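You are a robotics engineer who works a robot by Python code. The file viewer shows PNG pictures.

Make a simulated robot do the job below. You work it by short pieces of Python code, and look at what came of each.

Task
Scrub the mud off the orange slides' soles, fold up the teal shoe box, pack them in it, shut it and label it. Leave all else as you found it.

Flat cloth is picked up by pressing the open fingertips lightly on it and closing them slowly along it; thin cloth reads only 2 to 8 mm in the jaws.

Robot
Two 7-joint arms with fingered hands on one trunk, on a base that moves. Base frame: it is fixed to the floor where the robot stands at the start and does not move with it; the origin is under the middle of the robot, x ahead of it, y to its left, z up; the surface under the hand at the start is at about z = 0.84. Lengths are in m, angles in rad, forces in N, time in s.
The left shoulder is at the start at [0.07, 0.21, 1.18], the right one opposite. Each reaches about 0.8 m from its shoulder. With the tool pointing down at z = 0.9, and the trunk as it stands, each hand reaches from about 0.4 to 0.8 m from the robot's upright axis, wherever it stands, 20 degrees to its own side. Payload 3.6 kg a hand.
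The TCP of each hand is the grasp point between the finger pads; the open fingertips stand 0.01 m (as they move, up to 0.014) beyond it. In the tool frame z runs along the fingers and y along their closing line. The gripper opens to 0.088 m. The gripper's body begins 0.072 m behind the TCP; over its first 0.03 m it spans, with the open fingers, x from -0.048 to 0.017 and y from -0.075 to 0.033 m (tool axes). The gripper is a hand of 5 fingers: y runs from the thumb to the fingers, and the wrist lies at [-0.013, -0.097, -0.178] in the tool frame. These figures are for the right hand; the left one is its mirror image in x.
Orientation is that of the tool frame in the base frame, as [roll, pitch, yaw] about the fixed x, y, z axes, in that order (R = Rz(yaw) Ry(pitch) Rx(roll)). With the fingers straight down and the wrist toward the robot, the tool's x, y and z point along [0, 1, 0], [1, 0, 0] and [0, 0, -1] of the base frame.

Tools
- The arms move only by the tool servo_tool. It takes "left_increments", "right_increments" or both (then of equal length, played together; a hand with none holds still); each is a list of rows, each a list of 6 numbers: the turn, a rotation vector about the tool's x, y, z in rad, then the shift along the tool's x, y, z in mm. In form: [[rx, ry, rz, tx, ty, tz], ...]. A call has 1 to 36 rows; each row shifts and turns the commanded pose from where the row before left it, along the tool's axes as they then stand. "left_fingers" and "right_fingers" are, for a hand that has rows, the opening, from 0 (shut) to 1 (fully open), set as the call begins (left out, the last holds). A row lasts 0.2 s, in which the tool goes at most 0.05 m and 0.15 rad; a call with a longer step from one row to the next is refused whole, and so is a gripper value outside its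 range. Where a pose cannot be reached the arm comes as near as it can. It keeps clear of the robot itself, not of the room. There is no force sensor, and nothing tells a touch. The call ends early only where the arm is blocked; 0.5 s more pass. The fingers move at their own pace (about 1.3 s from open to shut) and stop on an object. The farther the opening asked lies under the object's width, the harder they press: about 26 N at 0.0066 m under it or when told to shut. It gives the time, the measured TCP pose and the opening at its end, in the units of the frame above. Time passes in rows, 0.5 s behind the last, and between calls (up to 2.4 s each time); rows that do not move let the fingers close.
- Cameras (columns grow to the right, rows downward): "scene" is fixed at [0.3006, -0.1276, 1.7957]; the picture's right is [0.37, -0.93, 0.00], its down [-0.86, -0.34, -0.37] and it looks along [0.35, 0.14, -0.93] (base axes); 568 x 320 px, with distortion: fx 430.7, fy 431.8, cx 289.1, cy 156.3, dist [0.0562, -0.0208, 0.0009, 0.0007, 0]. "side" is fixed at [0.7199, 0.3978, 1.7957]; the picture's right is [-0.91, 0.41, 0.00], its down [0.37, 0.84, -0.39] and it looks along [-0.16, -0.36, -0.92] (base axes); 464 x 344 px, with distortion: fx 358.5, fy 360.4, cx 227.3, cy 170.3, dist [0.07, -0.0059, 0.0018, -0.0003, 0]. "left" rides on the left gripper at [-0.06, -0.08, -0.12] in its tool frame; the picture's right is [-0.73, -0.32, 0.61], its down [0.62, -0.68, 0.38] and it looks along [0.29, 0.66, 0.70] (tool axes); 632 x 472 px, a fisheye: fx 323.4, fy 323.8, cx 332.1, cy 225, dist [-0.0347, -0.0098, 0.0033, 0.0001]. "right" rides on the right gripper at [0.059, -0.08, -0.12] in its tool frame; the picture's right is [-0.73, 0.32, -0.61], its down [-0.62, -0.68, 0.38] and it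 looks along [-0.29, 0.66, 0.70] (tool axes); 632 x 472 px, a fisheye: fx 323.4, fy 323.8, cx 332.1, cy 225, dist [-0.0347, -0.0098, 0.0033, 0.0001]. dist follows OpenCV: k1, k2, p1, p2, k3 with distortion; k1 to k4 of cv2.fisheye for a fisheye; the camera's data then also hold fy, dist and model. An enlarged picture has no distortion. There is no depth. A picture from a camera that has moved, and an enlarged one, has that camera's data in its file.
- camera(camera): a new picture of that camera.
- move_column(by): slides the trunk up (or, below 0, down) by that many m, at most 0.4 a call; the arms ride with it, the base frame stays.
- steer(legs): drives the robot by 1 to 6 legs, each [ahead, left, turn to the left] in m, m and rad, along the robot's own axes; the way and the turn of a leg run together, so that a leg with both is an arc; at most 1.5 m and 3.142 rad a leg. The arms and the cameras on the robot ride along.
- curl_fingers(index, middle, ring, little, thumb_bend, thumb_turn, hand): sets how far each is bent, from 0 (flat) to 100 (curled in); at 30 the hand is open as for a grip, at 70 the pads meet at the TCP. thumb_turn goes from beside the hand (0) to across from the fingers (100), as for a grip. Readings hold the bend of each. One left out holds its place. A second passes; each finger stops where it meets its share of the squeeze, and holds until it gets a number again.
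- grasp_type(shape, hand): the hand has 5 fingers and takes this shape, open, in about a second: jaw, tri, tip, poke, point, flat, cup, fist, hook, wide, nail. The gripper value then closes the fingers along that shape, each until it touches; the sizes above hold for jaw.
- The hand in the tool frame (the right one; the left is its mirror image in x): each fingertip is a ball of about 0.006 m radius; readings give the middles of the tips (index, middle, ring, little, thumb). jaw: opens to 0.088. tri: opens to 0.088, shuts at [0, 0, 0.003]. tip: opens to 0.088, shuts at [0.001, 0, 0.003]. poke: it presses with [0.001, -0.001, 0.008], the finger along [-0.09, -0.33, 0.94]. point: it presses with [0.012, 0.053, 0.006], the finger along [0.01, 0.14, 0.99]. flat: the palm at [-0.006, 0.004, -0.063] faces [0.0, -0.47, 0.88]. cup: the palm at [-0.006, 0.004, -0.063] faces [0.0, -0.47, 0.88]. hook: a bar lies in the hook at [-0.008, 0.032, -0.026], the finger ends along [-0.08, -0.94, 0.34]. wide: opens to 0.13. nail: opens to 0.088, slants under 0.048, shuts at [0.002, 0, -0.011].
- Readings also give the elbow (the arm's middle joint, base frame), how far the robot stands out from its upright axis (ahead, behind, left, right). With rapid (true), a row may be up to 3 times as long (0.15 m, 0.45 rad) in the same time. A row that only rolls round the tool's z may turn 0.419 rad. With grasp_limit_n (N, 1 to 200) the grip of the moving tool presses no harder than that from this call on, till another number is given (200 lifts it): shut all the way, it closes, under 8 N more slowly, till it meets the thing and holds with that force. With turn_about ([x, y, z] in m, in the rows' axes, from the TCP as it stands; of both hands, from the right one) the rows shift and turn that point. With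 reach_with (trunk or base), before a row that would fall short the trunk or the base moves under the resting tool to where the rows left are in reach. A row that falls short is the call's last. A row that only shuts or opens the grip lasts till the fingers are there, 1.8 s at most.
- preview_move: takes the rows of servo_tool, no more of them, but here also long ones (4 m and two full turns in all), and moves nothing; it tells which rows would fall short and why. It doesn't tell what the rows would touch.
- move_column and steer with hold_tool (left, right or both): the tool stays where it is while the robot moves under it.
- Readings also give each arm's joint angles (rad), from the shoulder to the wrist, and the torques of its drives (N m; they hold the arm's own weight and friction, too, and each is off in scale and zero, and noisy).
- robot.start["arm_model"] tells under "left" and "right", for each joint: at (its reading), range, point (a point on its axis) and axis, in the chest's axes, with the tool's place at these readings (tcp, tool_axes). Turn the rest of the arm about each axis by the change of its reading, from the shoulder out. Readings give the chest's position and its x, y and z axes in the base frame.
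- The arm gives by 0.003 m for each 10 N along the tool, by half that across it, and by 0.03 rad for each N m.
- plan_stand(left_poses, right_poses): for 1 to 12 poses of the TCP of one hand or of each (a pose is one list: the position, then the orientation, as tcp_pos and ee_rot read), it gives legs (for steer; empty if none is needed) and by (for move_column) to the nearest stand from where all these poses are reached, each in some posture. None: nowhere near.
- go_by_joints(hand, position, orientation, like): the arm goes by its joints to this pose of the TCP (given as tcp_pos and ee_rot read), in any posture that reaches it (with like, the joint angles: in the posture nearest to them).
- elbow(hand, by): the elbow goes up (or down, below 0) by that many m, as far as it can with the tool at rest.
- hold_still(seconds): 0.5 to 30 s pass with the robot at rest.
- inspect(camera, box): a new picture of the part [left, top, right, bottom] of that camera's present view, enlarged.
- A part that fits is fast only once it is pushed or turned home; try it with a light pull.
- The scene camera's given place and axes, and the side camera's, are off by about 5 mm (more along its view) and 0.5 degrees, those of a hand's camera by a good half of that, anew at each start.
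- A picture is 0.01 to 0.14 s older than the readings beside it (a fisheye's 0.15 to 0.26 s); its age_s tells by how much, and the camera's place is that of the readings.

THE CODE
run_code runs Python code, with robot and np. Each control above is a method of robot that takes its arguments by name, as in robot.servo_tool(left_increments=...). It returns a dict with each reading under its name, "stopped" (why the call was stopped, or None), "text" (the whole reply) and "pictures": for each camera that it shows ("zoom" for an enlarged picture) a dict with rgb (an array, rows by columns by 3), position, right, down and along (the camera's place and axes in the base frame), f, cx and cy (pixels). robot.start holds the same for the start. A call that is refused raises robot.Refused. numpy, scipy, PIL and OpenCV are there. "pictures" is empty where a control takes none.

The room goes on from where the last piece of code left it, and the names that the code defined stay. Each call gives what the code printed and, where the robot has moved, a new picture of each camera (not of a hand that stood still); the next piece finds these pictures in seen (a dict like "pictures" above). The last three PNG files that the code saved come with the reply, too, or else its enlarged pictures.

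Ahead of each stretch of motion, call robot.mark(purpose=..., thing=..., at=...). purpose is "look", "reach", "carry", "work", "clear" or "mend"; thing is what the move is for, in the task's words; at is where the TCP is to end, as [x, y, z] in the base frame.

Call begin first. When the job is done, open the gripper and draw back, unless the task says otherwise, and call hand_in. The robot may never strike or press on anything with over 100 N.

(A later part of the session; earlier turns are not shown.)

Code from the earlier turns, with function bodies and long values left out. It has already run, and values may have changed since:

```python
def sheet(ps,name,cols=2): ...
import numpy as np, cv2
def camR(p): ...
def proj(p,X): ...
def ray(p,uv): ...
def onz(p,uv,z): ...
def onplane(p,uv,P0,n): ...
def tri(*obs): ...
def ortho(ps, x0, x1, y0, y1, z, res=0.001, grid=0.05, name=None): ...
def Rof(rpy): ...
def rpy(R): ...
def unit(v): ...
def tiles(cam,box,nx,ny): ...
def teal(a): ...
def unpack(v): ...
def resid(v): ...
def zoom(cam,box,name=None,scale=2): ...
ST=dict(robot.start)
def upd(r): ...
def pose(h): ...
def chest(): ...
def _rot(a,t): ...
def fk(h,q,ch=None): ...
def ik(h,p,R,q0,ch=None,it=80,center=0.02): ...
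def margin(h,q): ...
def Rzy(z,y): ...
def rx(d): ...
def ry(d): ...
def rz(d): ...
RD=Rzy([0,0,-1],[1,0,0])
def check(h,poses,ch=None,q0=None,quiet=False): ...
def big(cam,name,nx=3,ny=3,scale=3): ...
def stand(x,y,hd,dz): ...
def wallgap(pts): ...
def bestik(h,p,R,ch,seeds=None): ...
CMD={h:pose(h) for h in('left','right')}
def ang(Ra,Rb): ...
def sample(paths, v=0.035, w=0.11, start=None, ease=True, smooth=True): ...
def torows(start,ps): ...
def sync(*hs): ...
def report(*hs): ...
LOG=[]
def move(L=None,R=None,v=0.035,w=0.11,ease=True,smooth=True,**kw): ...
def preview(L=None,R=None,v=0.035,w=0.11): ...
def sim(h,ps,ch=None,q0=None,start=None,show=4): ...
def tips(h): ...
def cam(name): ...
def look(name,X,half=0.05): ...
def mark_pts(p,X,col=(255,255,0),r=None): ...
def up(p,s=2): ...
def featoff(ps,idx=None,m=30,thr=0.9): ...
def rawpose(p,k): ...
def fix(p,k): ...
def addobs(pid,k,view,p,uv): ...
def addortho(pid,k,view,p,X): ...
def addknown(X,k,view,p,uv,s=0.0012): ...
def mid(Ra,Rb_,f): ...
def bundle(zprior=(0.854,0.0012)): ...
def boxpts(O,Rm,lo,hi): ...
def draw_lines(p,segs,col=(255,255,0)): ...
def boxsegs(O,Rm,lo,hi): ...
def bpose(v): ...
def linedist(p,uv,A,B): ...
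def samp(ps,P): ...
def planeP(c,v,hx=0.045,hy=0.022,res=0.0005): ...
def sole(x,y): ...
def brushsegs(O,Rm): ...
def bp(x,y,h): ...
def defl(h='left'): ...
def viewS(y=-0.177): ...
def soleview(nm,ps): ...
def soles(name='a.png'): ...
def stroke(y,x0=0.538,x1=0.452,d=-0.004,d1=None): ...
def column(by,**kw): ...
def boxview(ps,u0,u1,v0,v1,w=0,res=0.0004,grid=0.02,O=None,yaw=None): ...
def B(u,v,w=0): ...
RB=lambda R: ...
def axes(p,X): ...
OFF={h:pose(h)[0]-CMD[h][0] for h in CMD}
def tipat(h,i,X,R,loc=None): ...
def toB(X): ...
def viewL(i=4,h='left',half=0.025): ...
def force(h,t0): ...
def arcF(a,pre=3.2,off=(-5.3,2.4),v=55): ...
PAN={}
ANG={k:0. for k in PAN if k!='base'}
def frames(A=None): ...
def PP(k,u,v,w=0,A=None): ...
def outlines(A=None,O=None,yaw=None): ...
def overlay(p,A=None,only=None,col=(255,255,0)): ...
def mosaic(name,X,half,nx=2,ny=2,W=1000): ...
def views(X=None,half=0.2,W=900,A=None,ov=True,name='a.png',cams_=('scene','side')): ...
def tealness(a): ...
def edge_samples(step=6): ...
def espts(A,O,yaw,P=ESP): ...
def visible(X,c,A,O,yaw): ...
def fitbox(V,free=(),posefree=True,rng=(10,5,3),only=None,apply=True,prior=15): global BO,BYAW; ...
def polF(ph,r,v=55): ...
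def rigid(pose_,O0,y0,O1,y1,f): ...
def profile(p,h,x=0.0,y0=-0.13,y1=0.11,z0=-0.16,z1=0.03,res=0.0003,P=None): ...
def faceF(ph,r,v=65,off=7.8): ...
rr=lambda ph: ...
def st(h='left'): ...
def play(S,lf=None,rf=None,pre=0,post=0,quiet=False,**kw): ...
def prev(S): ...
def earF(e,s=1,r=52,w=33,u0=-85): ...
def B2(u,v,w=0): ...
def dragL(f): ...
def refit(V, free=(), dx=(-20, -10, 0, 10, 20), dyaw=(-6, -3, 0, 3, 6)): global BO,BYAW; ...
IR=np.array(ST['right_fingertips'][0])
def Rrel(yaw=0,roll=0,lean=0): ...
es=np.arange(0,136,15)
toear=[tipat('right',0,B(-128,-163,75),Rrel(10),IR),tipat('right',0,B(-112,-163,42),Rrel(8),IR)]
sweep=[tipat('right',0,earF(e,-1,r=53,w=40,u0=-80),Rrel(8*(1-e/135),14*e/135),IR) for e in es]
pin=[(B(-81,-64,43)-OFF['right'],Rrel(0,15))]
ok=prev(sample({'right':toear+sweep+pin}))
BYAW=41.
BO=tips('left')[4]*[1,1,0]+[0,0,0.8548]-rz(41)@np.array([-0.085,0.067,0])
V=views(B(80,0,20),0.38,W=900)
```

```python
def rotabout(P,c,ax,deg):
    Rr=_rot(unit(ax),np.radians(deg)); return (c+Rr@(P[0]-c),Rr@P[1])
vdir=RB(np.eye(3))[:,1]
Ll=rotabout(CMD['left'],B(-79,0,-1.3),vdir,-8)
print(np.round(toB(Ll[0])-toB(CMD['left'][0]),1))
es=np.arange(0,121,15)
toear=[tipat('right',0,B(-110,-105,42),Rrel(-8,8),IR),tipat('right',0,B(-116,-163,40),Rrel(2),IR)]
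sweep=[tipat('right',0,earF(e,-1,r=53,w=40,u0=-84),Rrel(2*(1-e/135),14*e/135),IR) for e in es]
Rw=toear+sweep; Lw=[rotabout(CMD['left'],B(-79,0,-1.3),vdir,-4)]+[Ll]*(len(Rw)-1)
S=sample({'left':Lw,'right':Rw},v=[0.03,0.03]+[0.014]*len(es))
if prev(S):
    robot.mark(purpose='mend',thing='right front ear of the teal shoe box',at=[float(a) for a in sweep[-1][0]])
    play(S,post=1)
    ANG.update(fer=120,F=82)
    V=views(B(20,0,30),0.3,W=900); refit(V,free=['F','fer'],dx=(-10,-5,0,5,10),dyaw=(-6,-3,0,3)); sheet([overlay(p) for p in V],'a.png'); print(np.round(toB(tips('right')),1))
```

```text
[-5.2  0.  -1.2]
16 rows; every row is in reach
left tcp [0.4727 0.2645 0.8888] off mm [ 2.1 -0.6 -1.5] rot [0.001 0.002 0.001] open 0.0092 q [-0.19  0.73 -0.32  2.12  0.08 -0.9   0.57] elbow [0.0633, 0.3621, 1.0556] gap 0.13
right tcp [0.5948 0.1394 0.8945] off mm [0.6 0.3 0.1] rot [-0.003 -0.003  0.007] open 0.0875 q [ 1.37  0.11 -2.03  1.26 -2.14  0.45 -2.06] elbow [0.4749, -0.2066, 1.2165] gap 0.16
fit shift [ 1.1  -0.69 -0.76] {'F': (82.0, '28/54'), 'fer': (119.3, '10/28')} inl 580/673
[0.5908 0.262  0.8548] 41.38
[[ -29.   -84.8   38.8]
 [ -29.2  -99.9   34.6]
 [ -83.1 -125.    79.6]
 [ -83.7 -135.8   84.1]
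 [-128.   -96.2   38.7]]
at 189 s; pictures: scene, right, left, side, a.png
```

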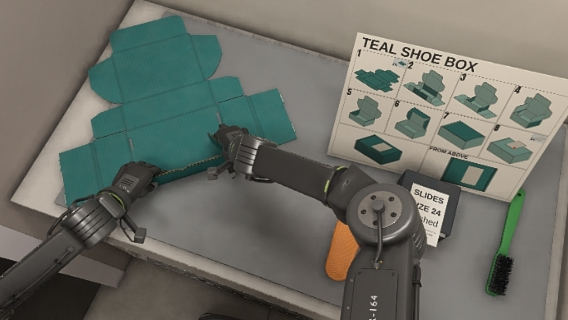

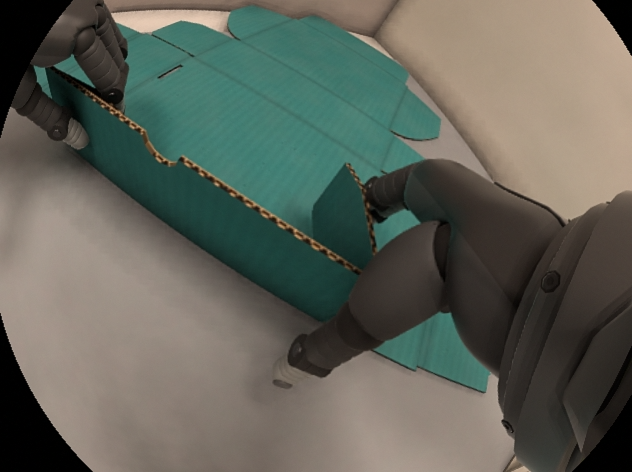

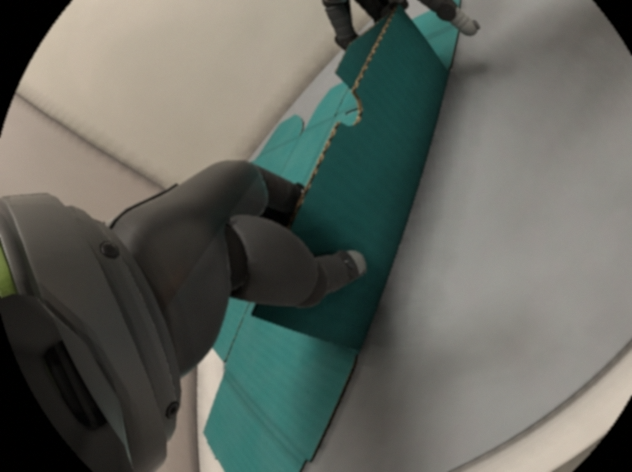

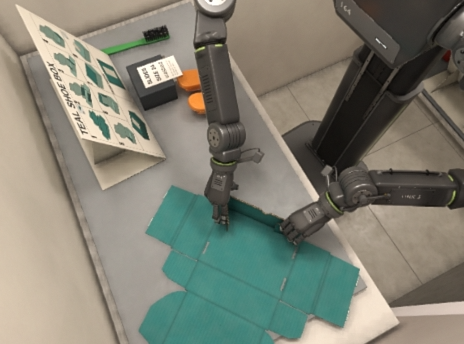

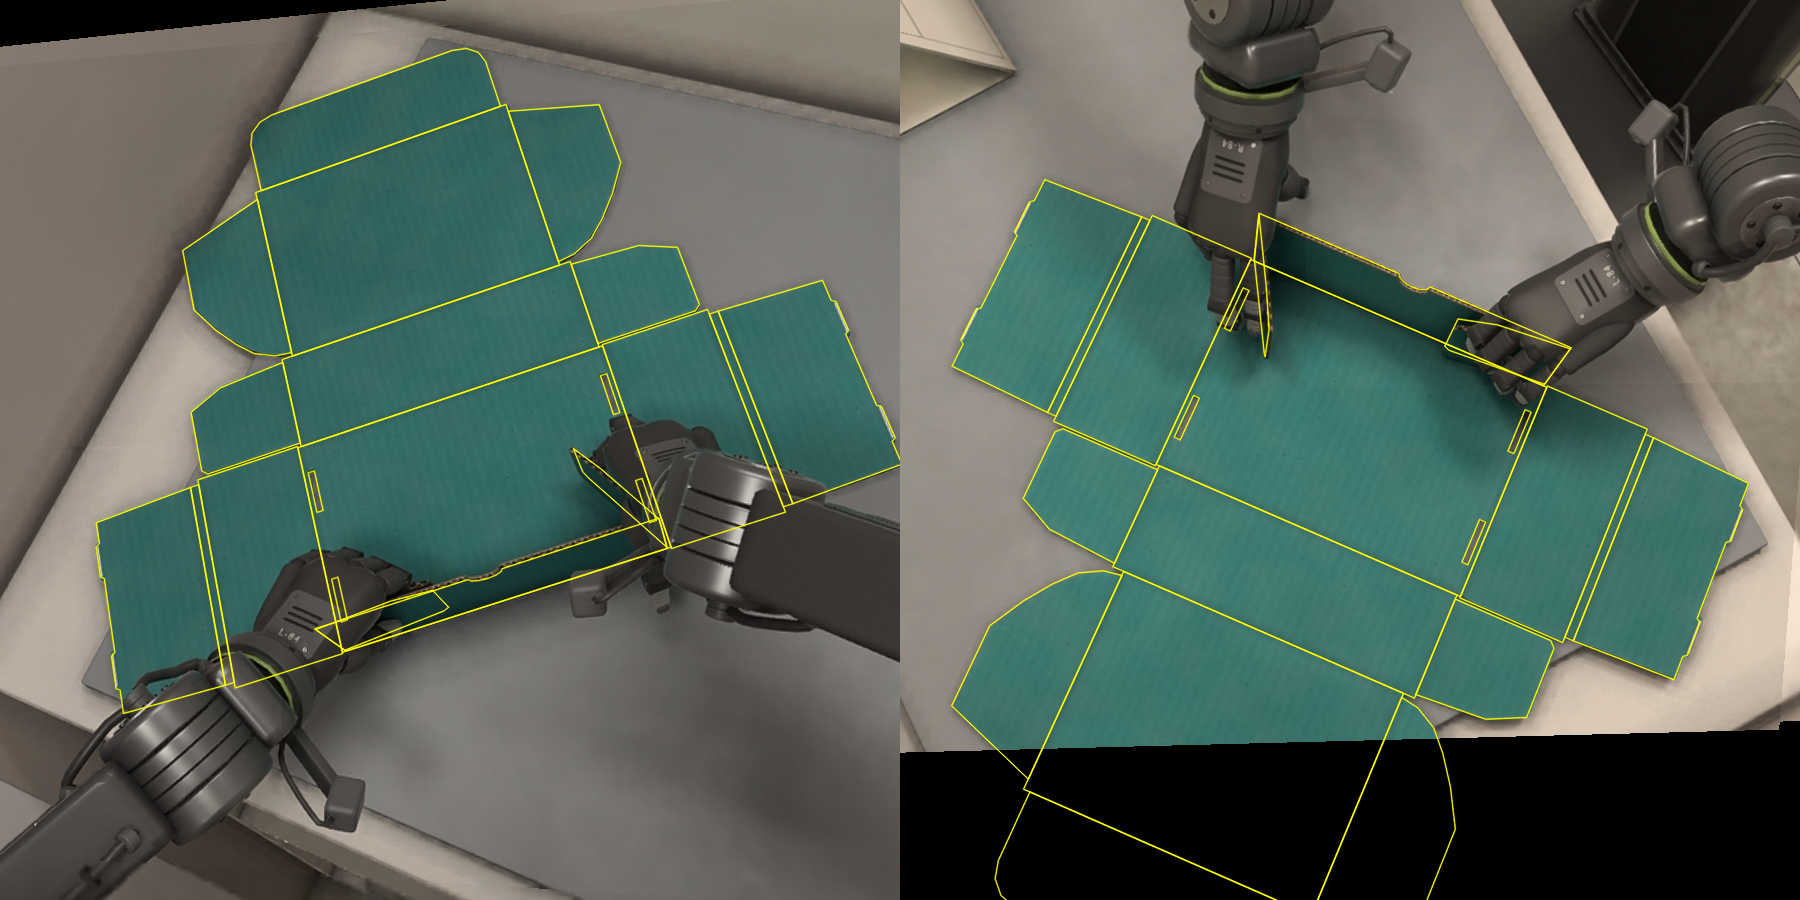

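```python
Rq=Rrel(0,14,6)
P=[(B(-77,-80,42)-OFF['right'],mid(CMD['right'][1],Rq,0.4)),(B(-79,-70,43)-OFF['right'],mid(CMD['right'][1],Rq,0.8)),(B(-82,-66,43)-OFF['right'],Rq)]
robot.mark(purpose='work',thing='right front ear of the teal shoe box',at=[float(a) for a in P[-1][0]])
play({'right':P},rf=0.0,post=5,grasp_limit_n=20)
ANG.update(fer=170,F=82)
V=views(B(20,0,30),0.3,W=900); refit(V,free=['F','fer'],dx=(-10,-5,0,5,10),dyaw=(-6,-3,0,3)); sheet([overlay(p) for p in V],'a.png'); print(np.round(toB(tips('right')),1),ST['right_bend'])
sheet([look('right',B(-80,-55,55),0.05),look('left',B(-80,-55,55),0.06)],'b.png')
```

```text
right tcp [0.5715 0.1592 0.8982] off mm [-0.9  0.5  0.9] rot [-0.004  0.003  0.008] open 0.0425 q [ 1.25  0.15 -1.9   1.37 -2.53  0.54 -1.8 ] elbow [0.4656, -0.2194, 1.1849] gap 0.15
fit shift [1.19 0.61 0.29] {'F': (75.2, '22/27'), 'fer': (172.8, '10/22')} inl 433/657
[0.597  0.2626 0.8548] 38.66
[[ -55.8  -57.1   42.6]
 [ -68.4  -71.8   42.7]
 [ -91.8  -97.6   85.2]
 [ -93.6 -108.3   88.2]
 [ -97.   -66.6   40.5]] [45.0, 63.0, 97.0, 99.0, 59.0, 100.0]
at 191 s; pictures: scene, right, side, a.png, b.png
```

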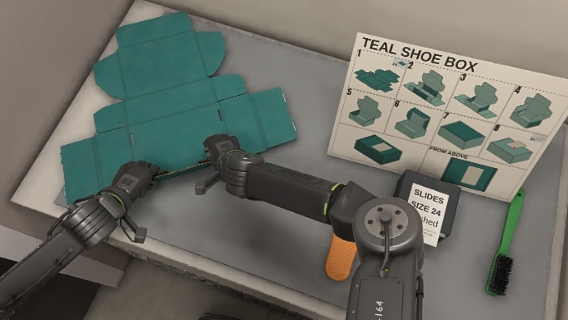

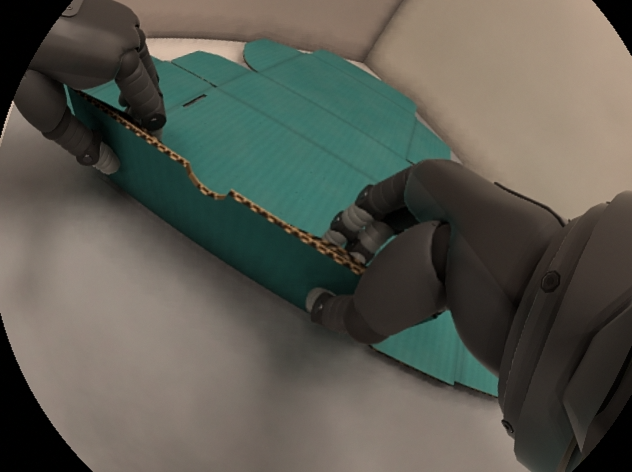

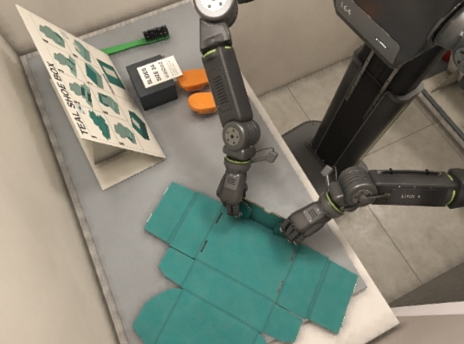

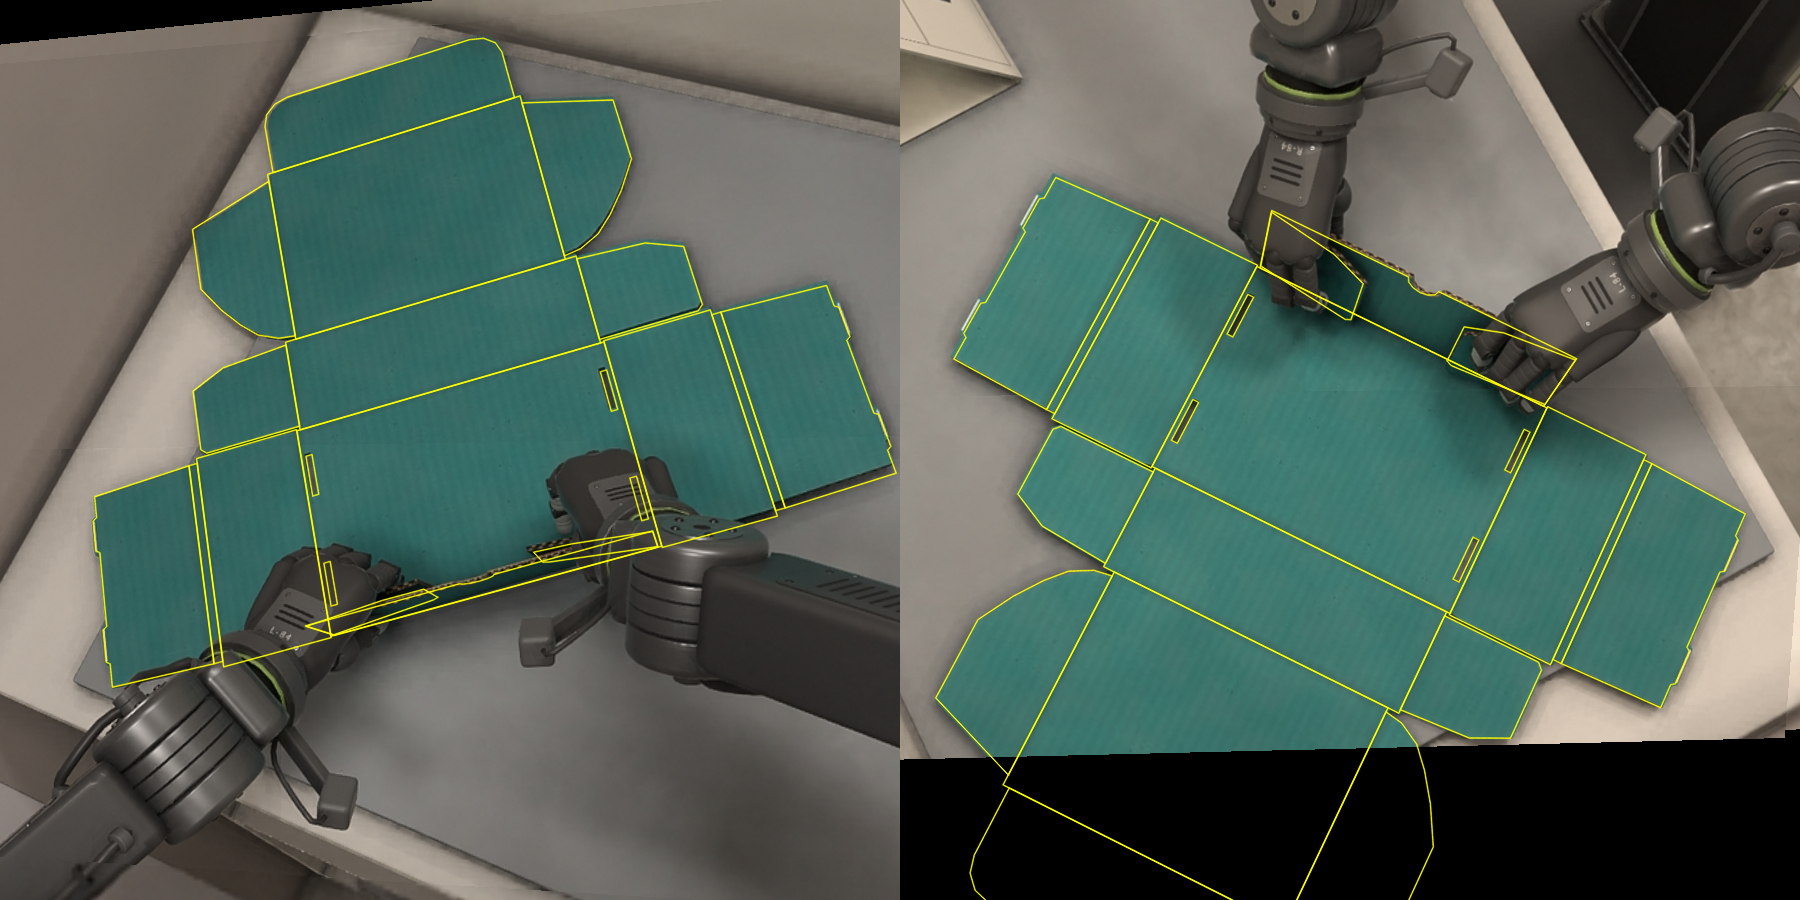

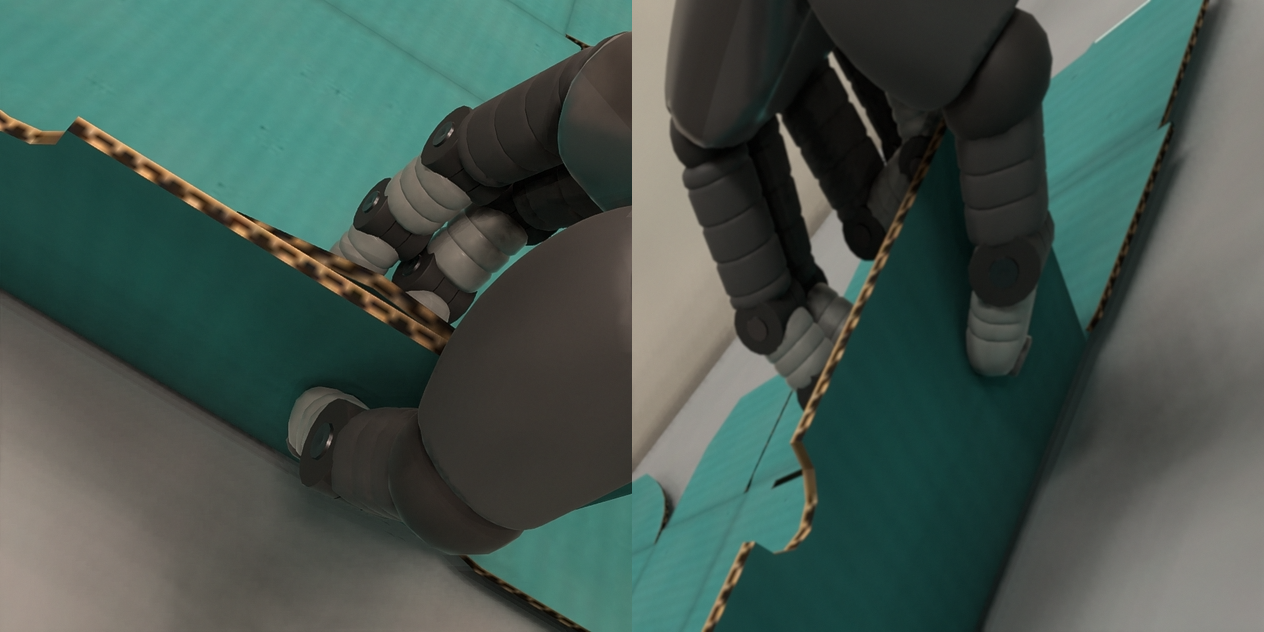

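```python
src6='''
MCP=np.array([[0.009,0.022,-0.062],[-0.008,0.025,-0.064],[-0.023,0.023,-0.065],[-0.037,0.016,-0.068]]); TB=np.array([0.0,-0.020,-0.070])
def chain(M,T,Ls,ratio,sgn):
    d=T-M; dist=np.linalg.norm(d); best=None
    for c in np.linspace(0,1.7,60):
        a=np.cumsum([0,c*ratio[0],c*ratio[1]]); P=np.cumsum(np.stack([np.cos(a),np.sin(a)],1)*np.array(Ls)[:,None],0); e=abs(np.linalg.norm(P[-1])-dist)
        if best is None or e<best[0]: best=(e,P)
    P=best[1]; th=np.arctan2(P[-1,1],P[-1,0]); P=P@np.array([[np.cos(th),-np.sin(th)],[np.sin(th),np.cos(th)]])*dist/np.linalg.norm(P[-1])
    e1=d/dist; e2=unit(np.cross([sgn,0,0],e1)); return [M]+[M+a*e1+b*e2 for a,b in P]
def handcaps(h,tp=None):
    tp=np.array(ST[h+'_fingertips'] if tp is None else tp,float).copy(); m=np.array([1 if h=='right' else -1,1,1.]); 
    if tp is not None and h=='left' : tp=tp*m
    C=[]
    for i,n in enumerate(('index','middle','ring','little')):
        P=chain(MCP[i],tp[i],np.array([0.034,0.022,0.016])*(0.85 if i==3 else 1.03 if i==1 else 1),(1,0.8),1)
        C+=[(n+'1',P[0],P[1],0.0075),(n+'2',P[1],P[2],0.0065),(n+'3',P[2],P[3],0.006),('palm',np.array([-0.013+(MCP[i][0]+0.013)*0.45,-0.036,-0.103]),MCP[i]+[0,-0.003,-0.006],0.0125)]
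    P=chain(TB,tp[4],[0.036,0.025,0.018],(0.45,1.3) if tp[4][2]<-0.006 else (0.9,1),-1)
    C+=[('thumb0',P[0],P[0]+(P[1]-P[0])*0.65,0.013),('thumb1',P[0],P[1],0.009),('thumb2',P[1],P[2],0.0075),('thumb3',P[2],P[3],0.0065)]
    ax=np.array([0,0.602,0.799]); W=np.array([-0.013,-0.097,-0.178])
    C+=[('flange',W+ax*0.066,W+ax*0.03,0.034),('wrist',W,W,0.050),('cam',np.array([0.062,-0.086,-0.127]),np.array([0.062,-0.086,-0.127]),0.021),('bracket',np.array([0.062,-0.086,-0.127]),np.array([0.01,-0.07,-0.125]),0.01)]
    return [(n,a*m,b*m,r) for n,a,b,r in C]
def spheres(caps):
    N=[];P=[];Rr=[]
    for n,a,b,r in caps:
        k=max(1,int(np.ceil(np.linalg.norm(b-a)/(0.6*r)))+1) if np.linalg.norm(b-a)>1e-6 else 1
        for t in np.linspace(0,1,k): N.append(n); P.append(a+(b-a)*t); Rr.append(r)
    return np.array(N),np.array(P),np.array(Rr)
def body(h,p,R,tp=None,q=None,sp=None):
    N,P,Rr=sp or spheres(handcaps(h,tp)); P=P@R.T+p
    if q is not None:
        pts=fk(h,q)[2]; n2,p2,r2=spheres([('fore',pts[3],pts[5],0.042)]); N=np.r_[N,n2]; P=np.r_[P,p2]; Rr=np.r_[Rr,r2]
    return N,P,Rr
def polydist(X,ol):
    A=ol; Bn=np.roll(ol,-1,0); D=Bn-A; t=np.clip(np.einsum('ijk,jk->ij',X[:,None,:]-A,D)/(D*D).sum(1),0,1)
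    d=np.linalg.norm(X[:,None,:]-A-t[...,None]*D,axis=2).min(1)
    y=X[:,1:2]; c=((A[:,1]>y)!=(Bn[:,1]>y))&(X[:,0:1]<D[:,0]*(y-A[:,1])/(D[:,1]+1e-12)+A[:,0])
    return np.where(c.sum(1)%2==1,0,d)
OBST={'slideA':(np.array([0.51,-0.175,0.885]),np.array([0.072,0.03,0.04])),'slideB':(np.array([0.51,-0.264,0.885]),np.array([0.072,0.03,0.04])),'disp':(np.array([0.65,-0.304,0.89]),np.array([0.06,0.061,0.04]))}
CARD=[np.array([0.700,-0.069,0.855]),np.array([0.743,-0.487,0.855]),np.array([0.83,-0.056,1.12])]
def clear(bd,A=None,other=None,lim=12,skip=()):
    N,P,Rr=bd; out={}; T=frames(A); Xb=toB(P)
    def add(k,d):
        for n in set(N[d<lim]):
            if (n,k) not in skip and k not in skip and n not in skip: out[(str(n),k)]=round(float(d[N==n].min()),1)
    for k,(par,hp,ax,ol) in PAN.items():
        x=(Xb-T[k][1])@T[k][0]; add(k,np.hypot(polydist(x[:,:2],np.array(ol,float)),x[:,2]+1.3)-1.3-Rr*1000)
    add('mat',(P[:,2]-0.8528-Rr)*1000); add('leftwall',(0.555+0.04*(P[:,0]-0.2)-P[:,1]-Rr)*1000); add('backwall',(0.99-0.1*P[:,1]-P[:,0]-Rr)*1000)
    for k,(c,hh) in OBST.items(): add(k,(np.linalg.norm(np.maximum(np.abs(P-c)-hh,0),axis=1)-Rr)*1000)
    e1=CARD[1]-CARD[0]; e2=CARD[2]-CARD[0]; e2=e2-e1*(e2@e1)/(e1@e1); Q=P-CARD[0]
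    add('card',(np.linalg.norm(Q-np.clip(Q@e1/(e1@e1),0,1)[:,None]*e1-np.clip(Q@e2/(e2@e2),0,1)[:,None]*e2,axis=1)-Rr)*1000)
    if other is not None:
        D=(np.linalg.norm(P[:,None]-other[1][None],axis=2)-Rr[:,None]-other[2][None])*1000; j=D.min(0).argmin(); add('OTHER:'+str(other[0][j]),D.min(1)-8)
    return out
def brief(c,n=5): return ' '.join('%s/%s:%g'%(a,b,d) for (a,b),d in sorted(c.items(),key=lambda x:x[1])[:n])
def drawbody(p,bd,col=(255,80,80)):
    q=dict(p); im=p['rgb'].copy(); m=np.zeros(im.shape[:2],np.uint8)
    for x,r in zip(bd[1],bd[2]):
        u=proj(p,x); z=(x-p['position'])@p['along']
        if z>0.02 and np.abs(u).max()<1e4: cv2.circle(m,(int(u[0]),int(u[1])),int(r/z*p['f']),1,-1)
    cv2.drawContours(im,cv2.findContours(m,cv2.RETR_LIST,cv2.CHAIN_APPROX_NONE)[0],-1,col,1); q['rgb']=im; return q
def now(h): return body(h,*pose(h),q=np.array(ST[h+'_joint angles']))
def audit(h,ps,As=None,tp=None,other=None,lim=8,skip=(),q0=None,ch=None,n=4):
    q=np.array(ST[h+'_joint angles']) if q0 is None else q0; sp=spheres(handcaps(h,tp)) if not isinstance(tp,dict) else None
    for i,(p,R) in enumerate(ps):
        q,ep,er=ik(h,p+OFF[h],R,q,ch,it=30)
        if isinstance(tp,dict) and i in tp: sp=spheres(handcaps(h,tp[i]))
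        c=clear(body(h,p+OFF[h],R,q=q,sp=sp),As[i] if As else None,other,lim,skip)
        print(i,np.round(toB(p)),'e%.3f m%.2f'%(ep+er/4,margin(h,q)),np.round(q[4:],1),brief(c,n))
    return q
'''
open('lib6.py','w').write(src6); exec(src6)
upd(robot.hold_still(seconds=0.5))
V=views(B(-100,0,90),0.22,W=900)
ps=[drawbody(drawbody(p,now('left')),now('right'),(80,255,255)) for p in V]
zr=look('right',pose('left')[0]+[0,0,0.05],0.11); zl=look('left',pose('right')[0]+[0,0,0.06],0.12)
ps+=[up(drawbody(zr,now('left')),1.42),up(drawbody(zl,now('right'),(80,255,255)),1.42)]
sheet(ps,'a.png',cols=2); print(ST['right_bend'],ST['right_fingertips'])
```

```text
[66.0, 71.0, 98.0, 100.0, 64.0, 100.0] [[0.0058, 0.013, 0.0012], [-0.0081, 0.0057, 0.0005], [-0.0202, -0.0013, -0.0512], [-0.0302, -0.0058, -0.0587], [-0.0001, -0.0101, 0.0009]]
at 192 s; pictures: scene, right, side, a.png
```

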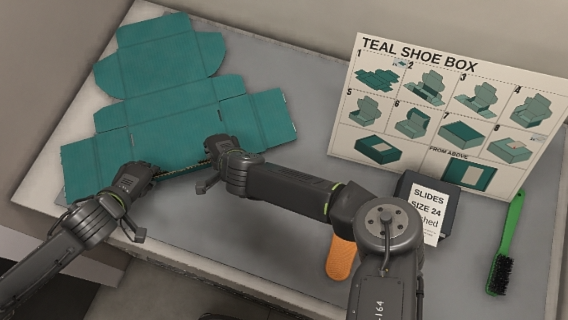

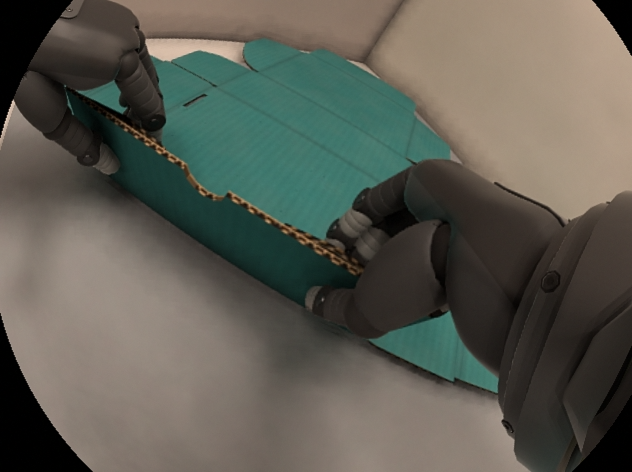

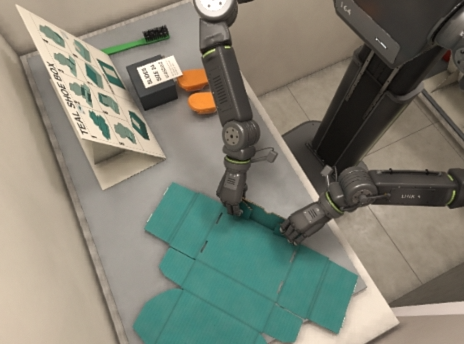

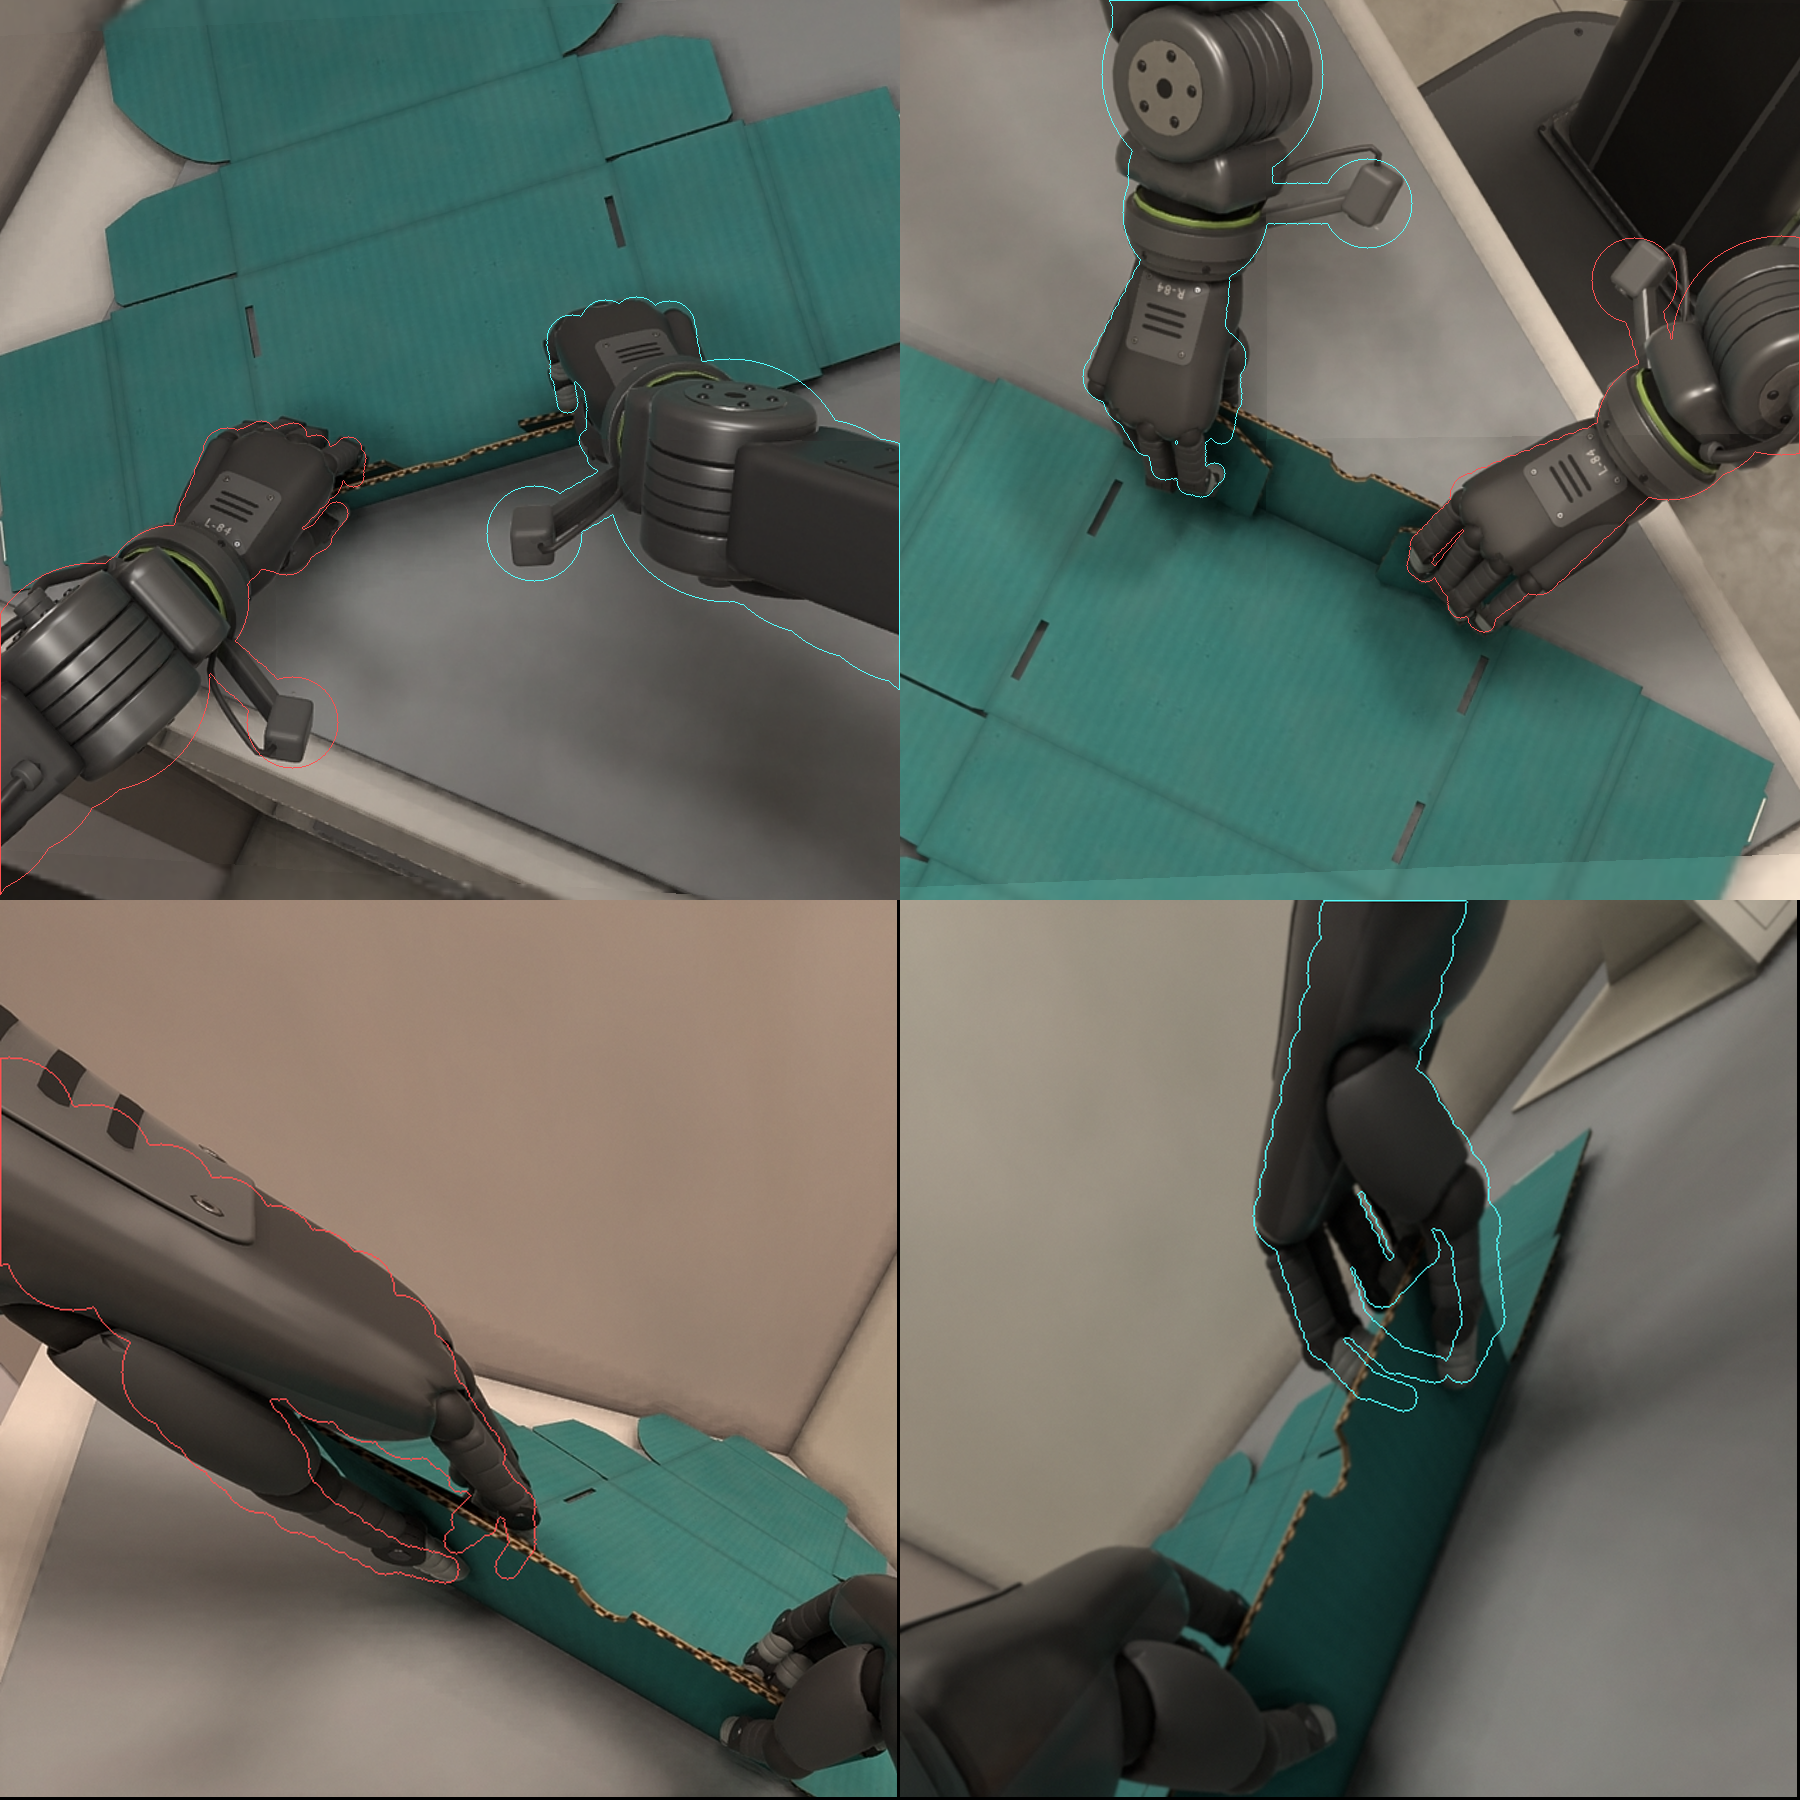

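```python
src6=src6.replace("TB=np.array([0.0,-0.020,-0.070])","TB=np.array([0.0,-0.019,-0.068])").replace("[0.036,0.025,0.018]","[0.034,0.024,0.0165]").replace("(MCP[i][0]+0.013)*0.45,-0.036,-0.103])","(MCP[i][0]+0.013)*0.7,-0.034,-0.104])").replace("('fore',pts[3],pts[5],0.042)","('fore',pts[3],pts[5],0.037)")
open('lib6.py','w').write(src6); exec(src6)
O0,y0=BO.copy(),BYAW; O1,y1=np.array([0.547,0.208,0.8548]),-1.0
piv=np.array([-0.082,0.070,0]); c0=O0+rz(y0)@piv; c1=O1+rz(y1)@piv
def boxat(f):
    y=y0+(y1-y0)*f; c=c0+(c1-c0)*min(1,f*1.8); return c-rz(y)@piv,y
def carry(P,f,extra=0,dz=0):
    O,y=boxat(f); Rr=rz(y-y0); return (O+Rr@(P[0]-O0)+[0,0,dz*min(1,3*f)],rz(extra*f)@Rr@P[1])
fs=np.linspace(0,1,9)[1:]
Lw=[carry(CMD['left'],f,extra=26) for f in fs]; Rw=[carry(CMD['right'],f,extra=16,dz=-0.003) for f in fs]
print([np.round(max(P[:,0].max() for P in outlines(None,*boxat(f)).values()),3) for f in fs])
bl=body('left',*Lw[-1]); br=body('right',*Rw[-1]); print(brief({k:v for k,v in clear(bl,other=br,lim=60).items() if 'OTHER' in k[1]}))
S=sample({'left':Lw,'right':Rw},v=0.014,w=0.06)
if prev(S):
    robot.mark(purpose='mend',thing='teal shoe box blank, back to its place',at=[float(a) for a in Rw[-1][0]])
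    play(S,post=1)
    BO,BYAW=O1.copy(),y1; ANG.update(F=80,fer=175,fel=176)
    V=views(B(60,0,20),0.34,W=900); refit(V,free=['F'],dx=(-10,-5,0,5,10),dyaw=(-3,0,3,6)); sheet([overlay(p) for p in V],'a.png'); print(np.round(toB(tips('right')),1),np.round(toB(tips('left')),1))
```

```text
[np.float64(0.952), np.float64(0.956), np.float64(0.956), np.float64(0.953), np.float64(0.949), np.float64(0.944), np.float64(0.936), np.float64(0.927)]

10 rows; every row is in reach
left tcp [0.4521 0.29   0.8887] off mm [ 0.8 -0.6 -1.6] rot [-0.    -0.006  0.002] open 0.0089 q [-0.26  1.01 -0.33  2.09  0.34 -0.6   0.46] elbow [0.0593, 0.4241, 1.1178] gap 0.08
right tcp [0.4619 0.1434 0.8956] off mm [ 0.1 -0.4  1.3] rot [0.001 0.002 0.005] open 0.01 q [ 1.25  0.06 -2.06  1.77 -2.86  1.22 -1.  ] elbow [0.4625, -0.1878, 1.1773] gap 0.15
fit shift [ 2.14 -2.78  0.3 ] {'F': (85.3, '22/24')} inl 676/744
[0.5441 0.2152 0.8548] -0.7
[[ -71.6  -62.8   41.8]
 [ -72.3  -75.4   38.5]
 [ -77.3 -107.    86.9]
 [ -78.7 -117.7   89.5]
 [ -88.7  -71.9   39.4]] [[-70.8  62.7  35.4]
 [-75.5  79.9  34.5]
 [-73.2  92.2  39.6]
 [-69.9 103.7  52.2]
 [-89.6  71.2  34.3]]
at 195 s; pictures: scene, right, left, side, a.png
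```

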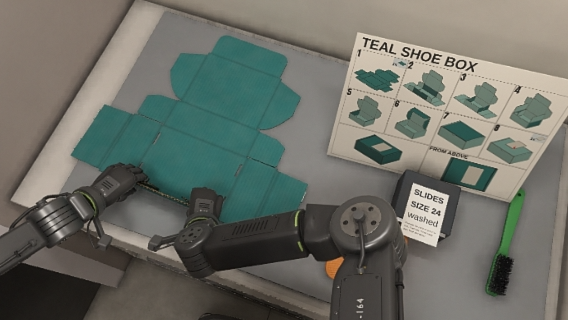

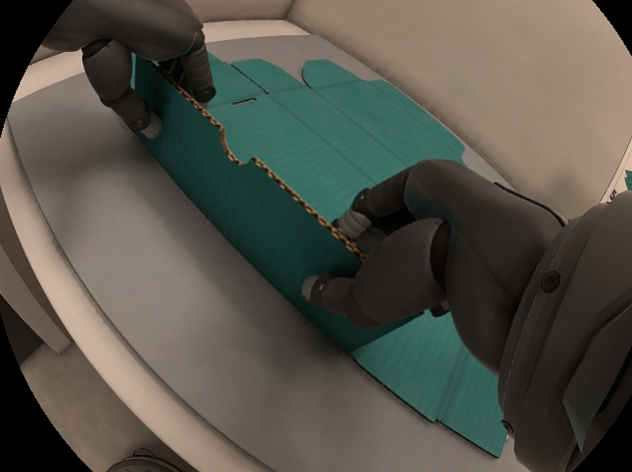

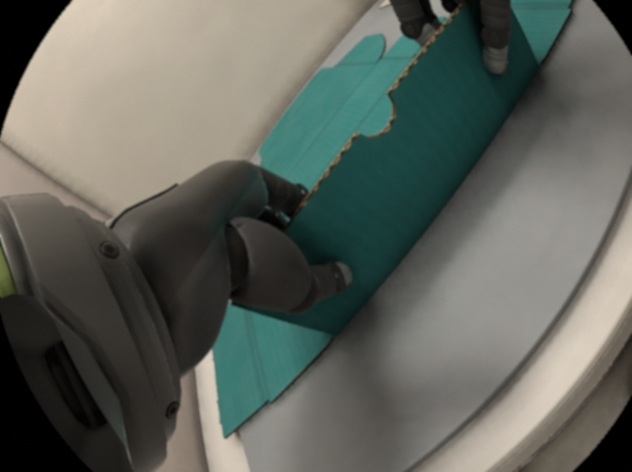

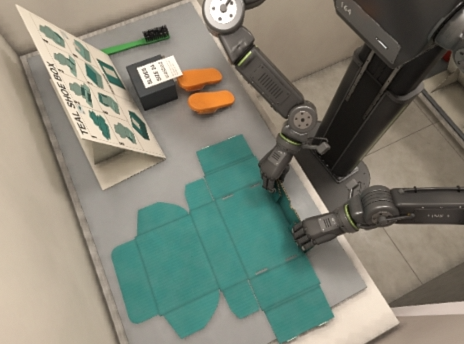

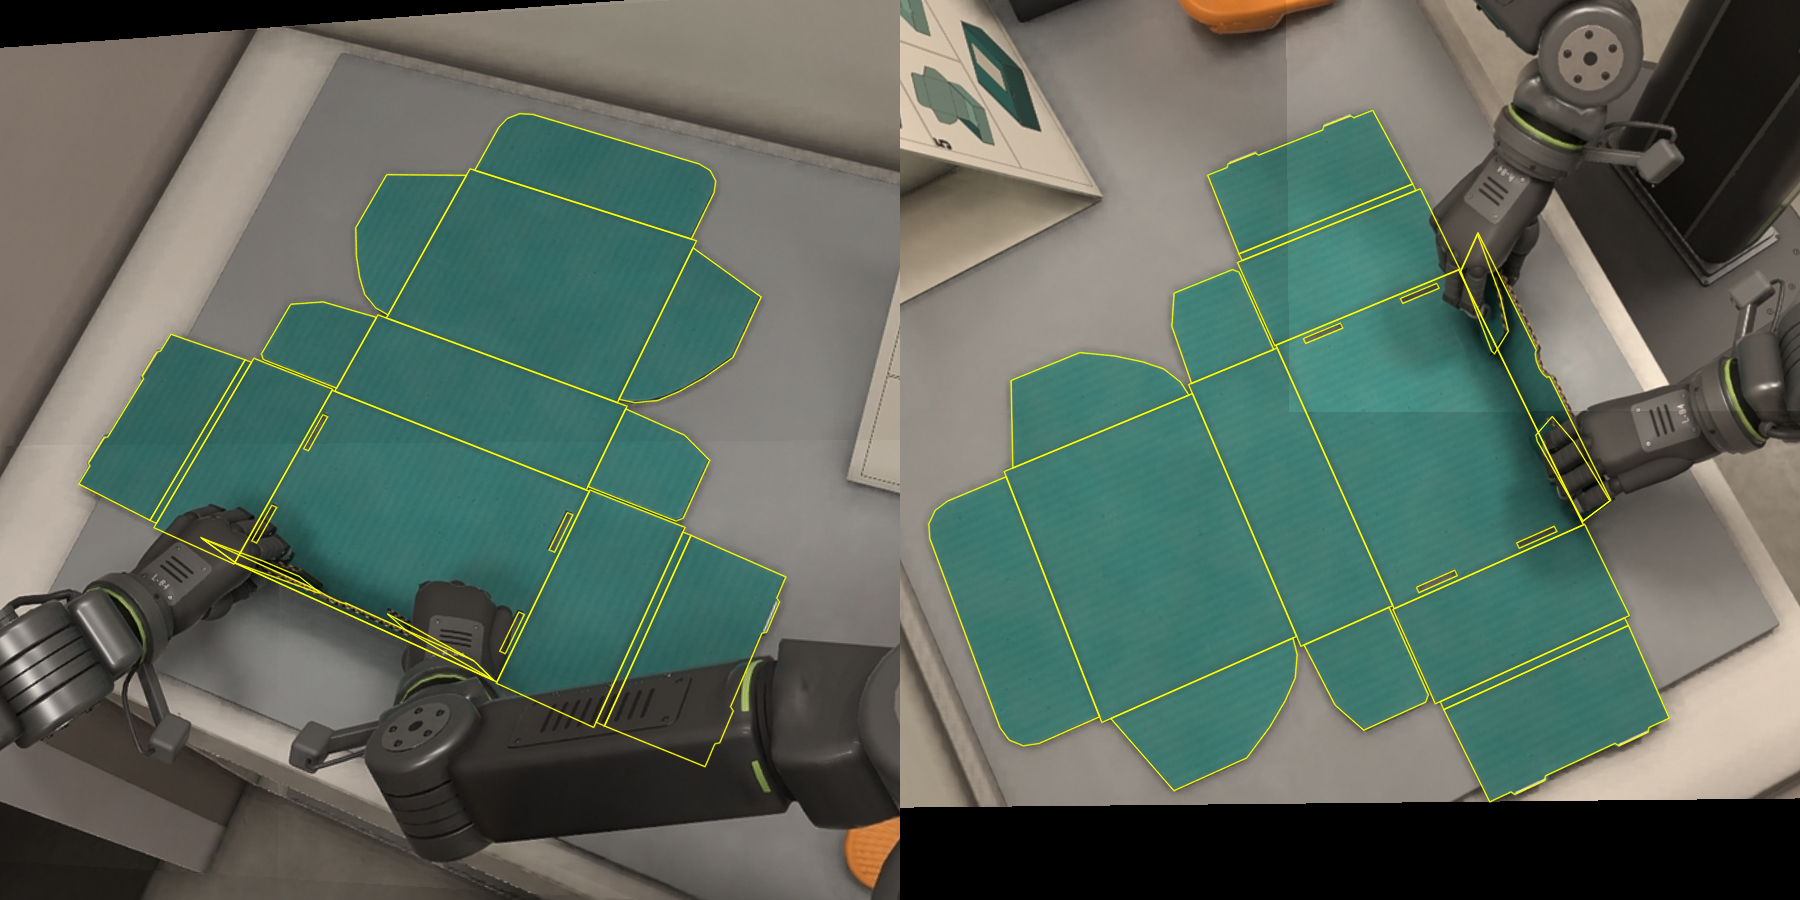

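```python
for l in LOG:
    if 95<l['clock']<128:
        T=np.array(l['left_tcp_pos'])+Rof(l['left_ee_rot'])@np.array(l['left_fingertips'][4]); x=(T-np.array([0.550,0.182,0.8548]))@rz(2.5)*1000
        if x[2]<110: print(l['clock'],np.round(x,1),'r %.1f ph %.1f'%(np.hypot(x[0]+79,x[2]),np.degrees(np.arctan2(x[2],-79-x[0]))),l['left_shape'],l['left_opening'],l['left_fingertips'][4],l['left_fingertips'][0],np.round(Rof(l['left_ee_rot'])[:,2],2),l['left_joint torques'][5])
print([ (l['clock'],l['left_fingertips']) for l in LOG if l['left_shape']=='nail'][-1])
```

```text
108.3 [-173.6   56.2   56.4] r 110.1 ph 30.8 nail 0.0363 [-0.0012, -0.025, -0.0104] [-0.0003, 0.0237, -0.0101] [ 0. -0. -1.] 0.54
111.8 [-166.9   55.6    4.5] r 88.0 ph 2.9 fingers 0.0908 [-0.0012, -0.025, -0.0104] [-0.0087, 0.0804, -0.0186] [-0.05 -0.   -1.  ] 0.36
113.2 [-165.4   54.3    2.9] r 86.4 ph 1.9 fingers 0.0899 [-0.0014, -0.0259, -0.0107] [-0.0085, 0.0788, -0.018] [ 0.04  0.   -1.  ] 0.23
114.4 [-158.2   54.1    3. ] r 79.2 ph 2.2 fingers 0.0902 [-0.0014, -0.0259, -0.0107] [-0.0085, 0.0788, -0.018] [ 0.04  0.   -1.  ] 0.5
115.4 [-158.4   54.6    4.5] r 79.6 ph 3.3 fingers 0.0913 [-0.0011, -0.0274, -0.0109] [-0.0085, 0.0788, -0.018] [ 0.04  0.   -1.  ] 0.78
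116.7 [-154.    54.8   16.5] r 76.8 ph 12.4 fingers 0.0894 [-0.0009, -0.0257, -0.0103] [-0.0085, 0.0788, -0.018] [ 0.04  0.   -1.  ] 0.38
117.9 [-158.5   56.     2.1] r 79.5 ph 1.5 fingers 0.0893 [-0.0012, -0.025, -0.0107] [-0.0085, 0.0788, -0.018] [ 0.04  0.   -1.  ] 0.38
119.9 [-151.3   57.5   24.3] r 76.3 ph 18.6 fingers 0.0921 [-0.0001, -0.0285, -0.0095] [-0.0085, 0.0788, -0.018] [ 0.04  0.   -1.  ] 1.28
122.7 [-64.1  61.9  69.7] r 71.2 ph 102.1 fingers 0.0931 [0.0036, -0.0288, -0.0112] [-0.0085, 0.0788, -0.018] [ 0.03  0.01 -1.  ] 1.35
124.2 [-74.4  56.1  97.9] r 98.0 ph 92.7 fingers 0.0896 [-0.0015, -0.0255, -0.011] [-0.0085, 0.0788, -0.018] [ 0.04  0.   -1.  ] 0.47
125.1 [-73.7  56.5  97. ] r 97.2 ph 93.1 fingers 0.0896 [-0.0015, -0.0255, -0.011] [-0.0085, 0.0788, -0.018] [ 0.03  0.   -1.  ] 0.55
127.2 [-72.9  56.6  96.6] r 96.8 ph 93.6 fingers 0.0896 [-0.0015, -0.0255, -0.011] [-0.0085, 0.0788, -0.018] [ 0.03  0.   -1.  ] 0.48
(108.3, [[-0.0003, 0.0237, -0.0101], [0.0071, -0.0035, -0.039], [0.0214, -0.0064, -0.0462], [0.0316, -0.007, -0.0522], [-0.0012, -0.025, -0.0104]])
at 195 s; pictures: none, as the robot has not moved
```

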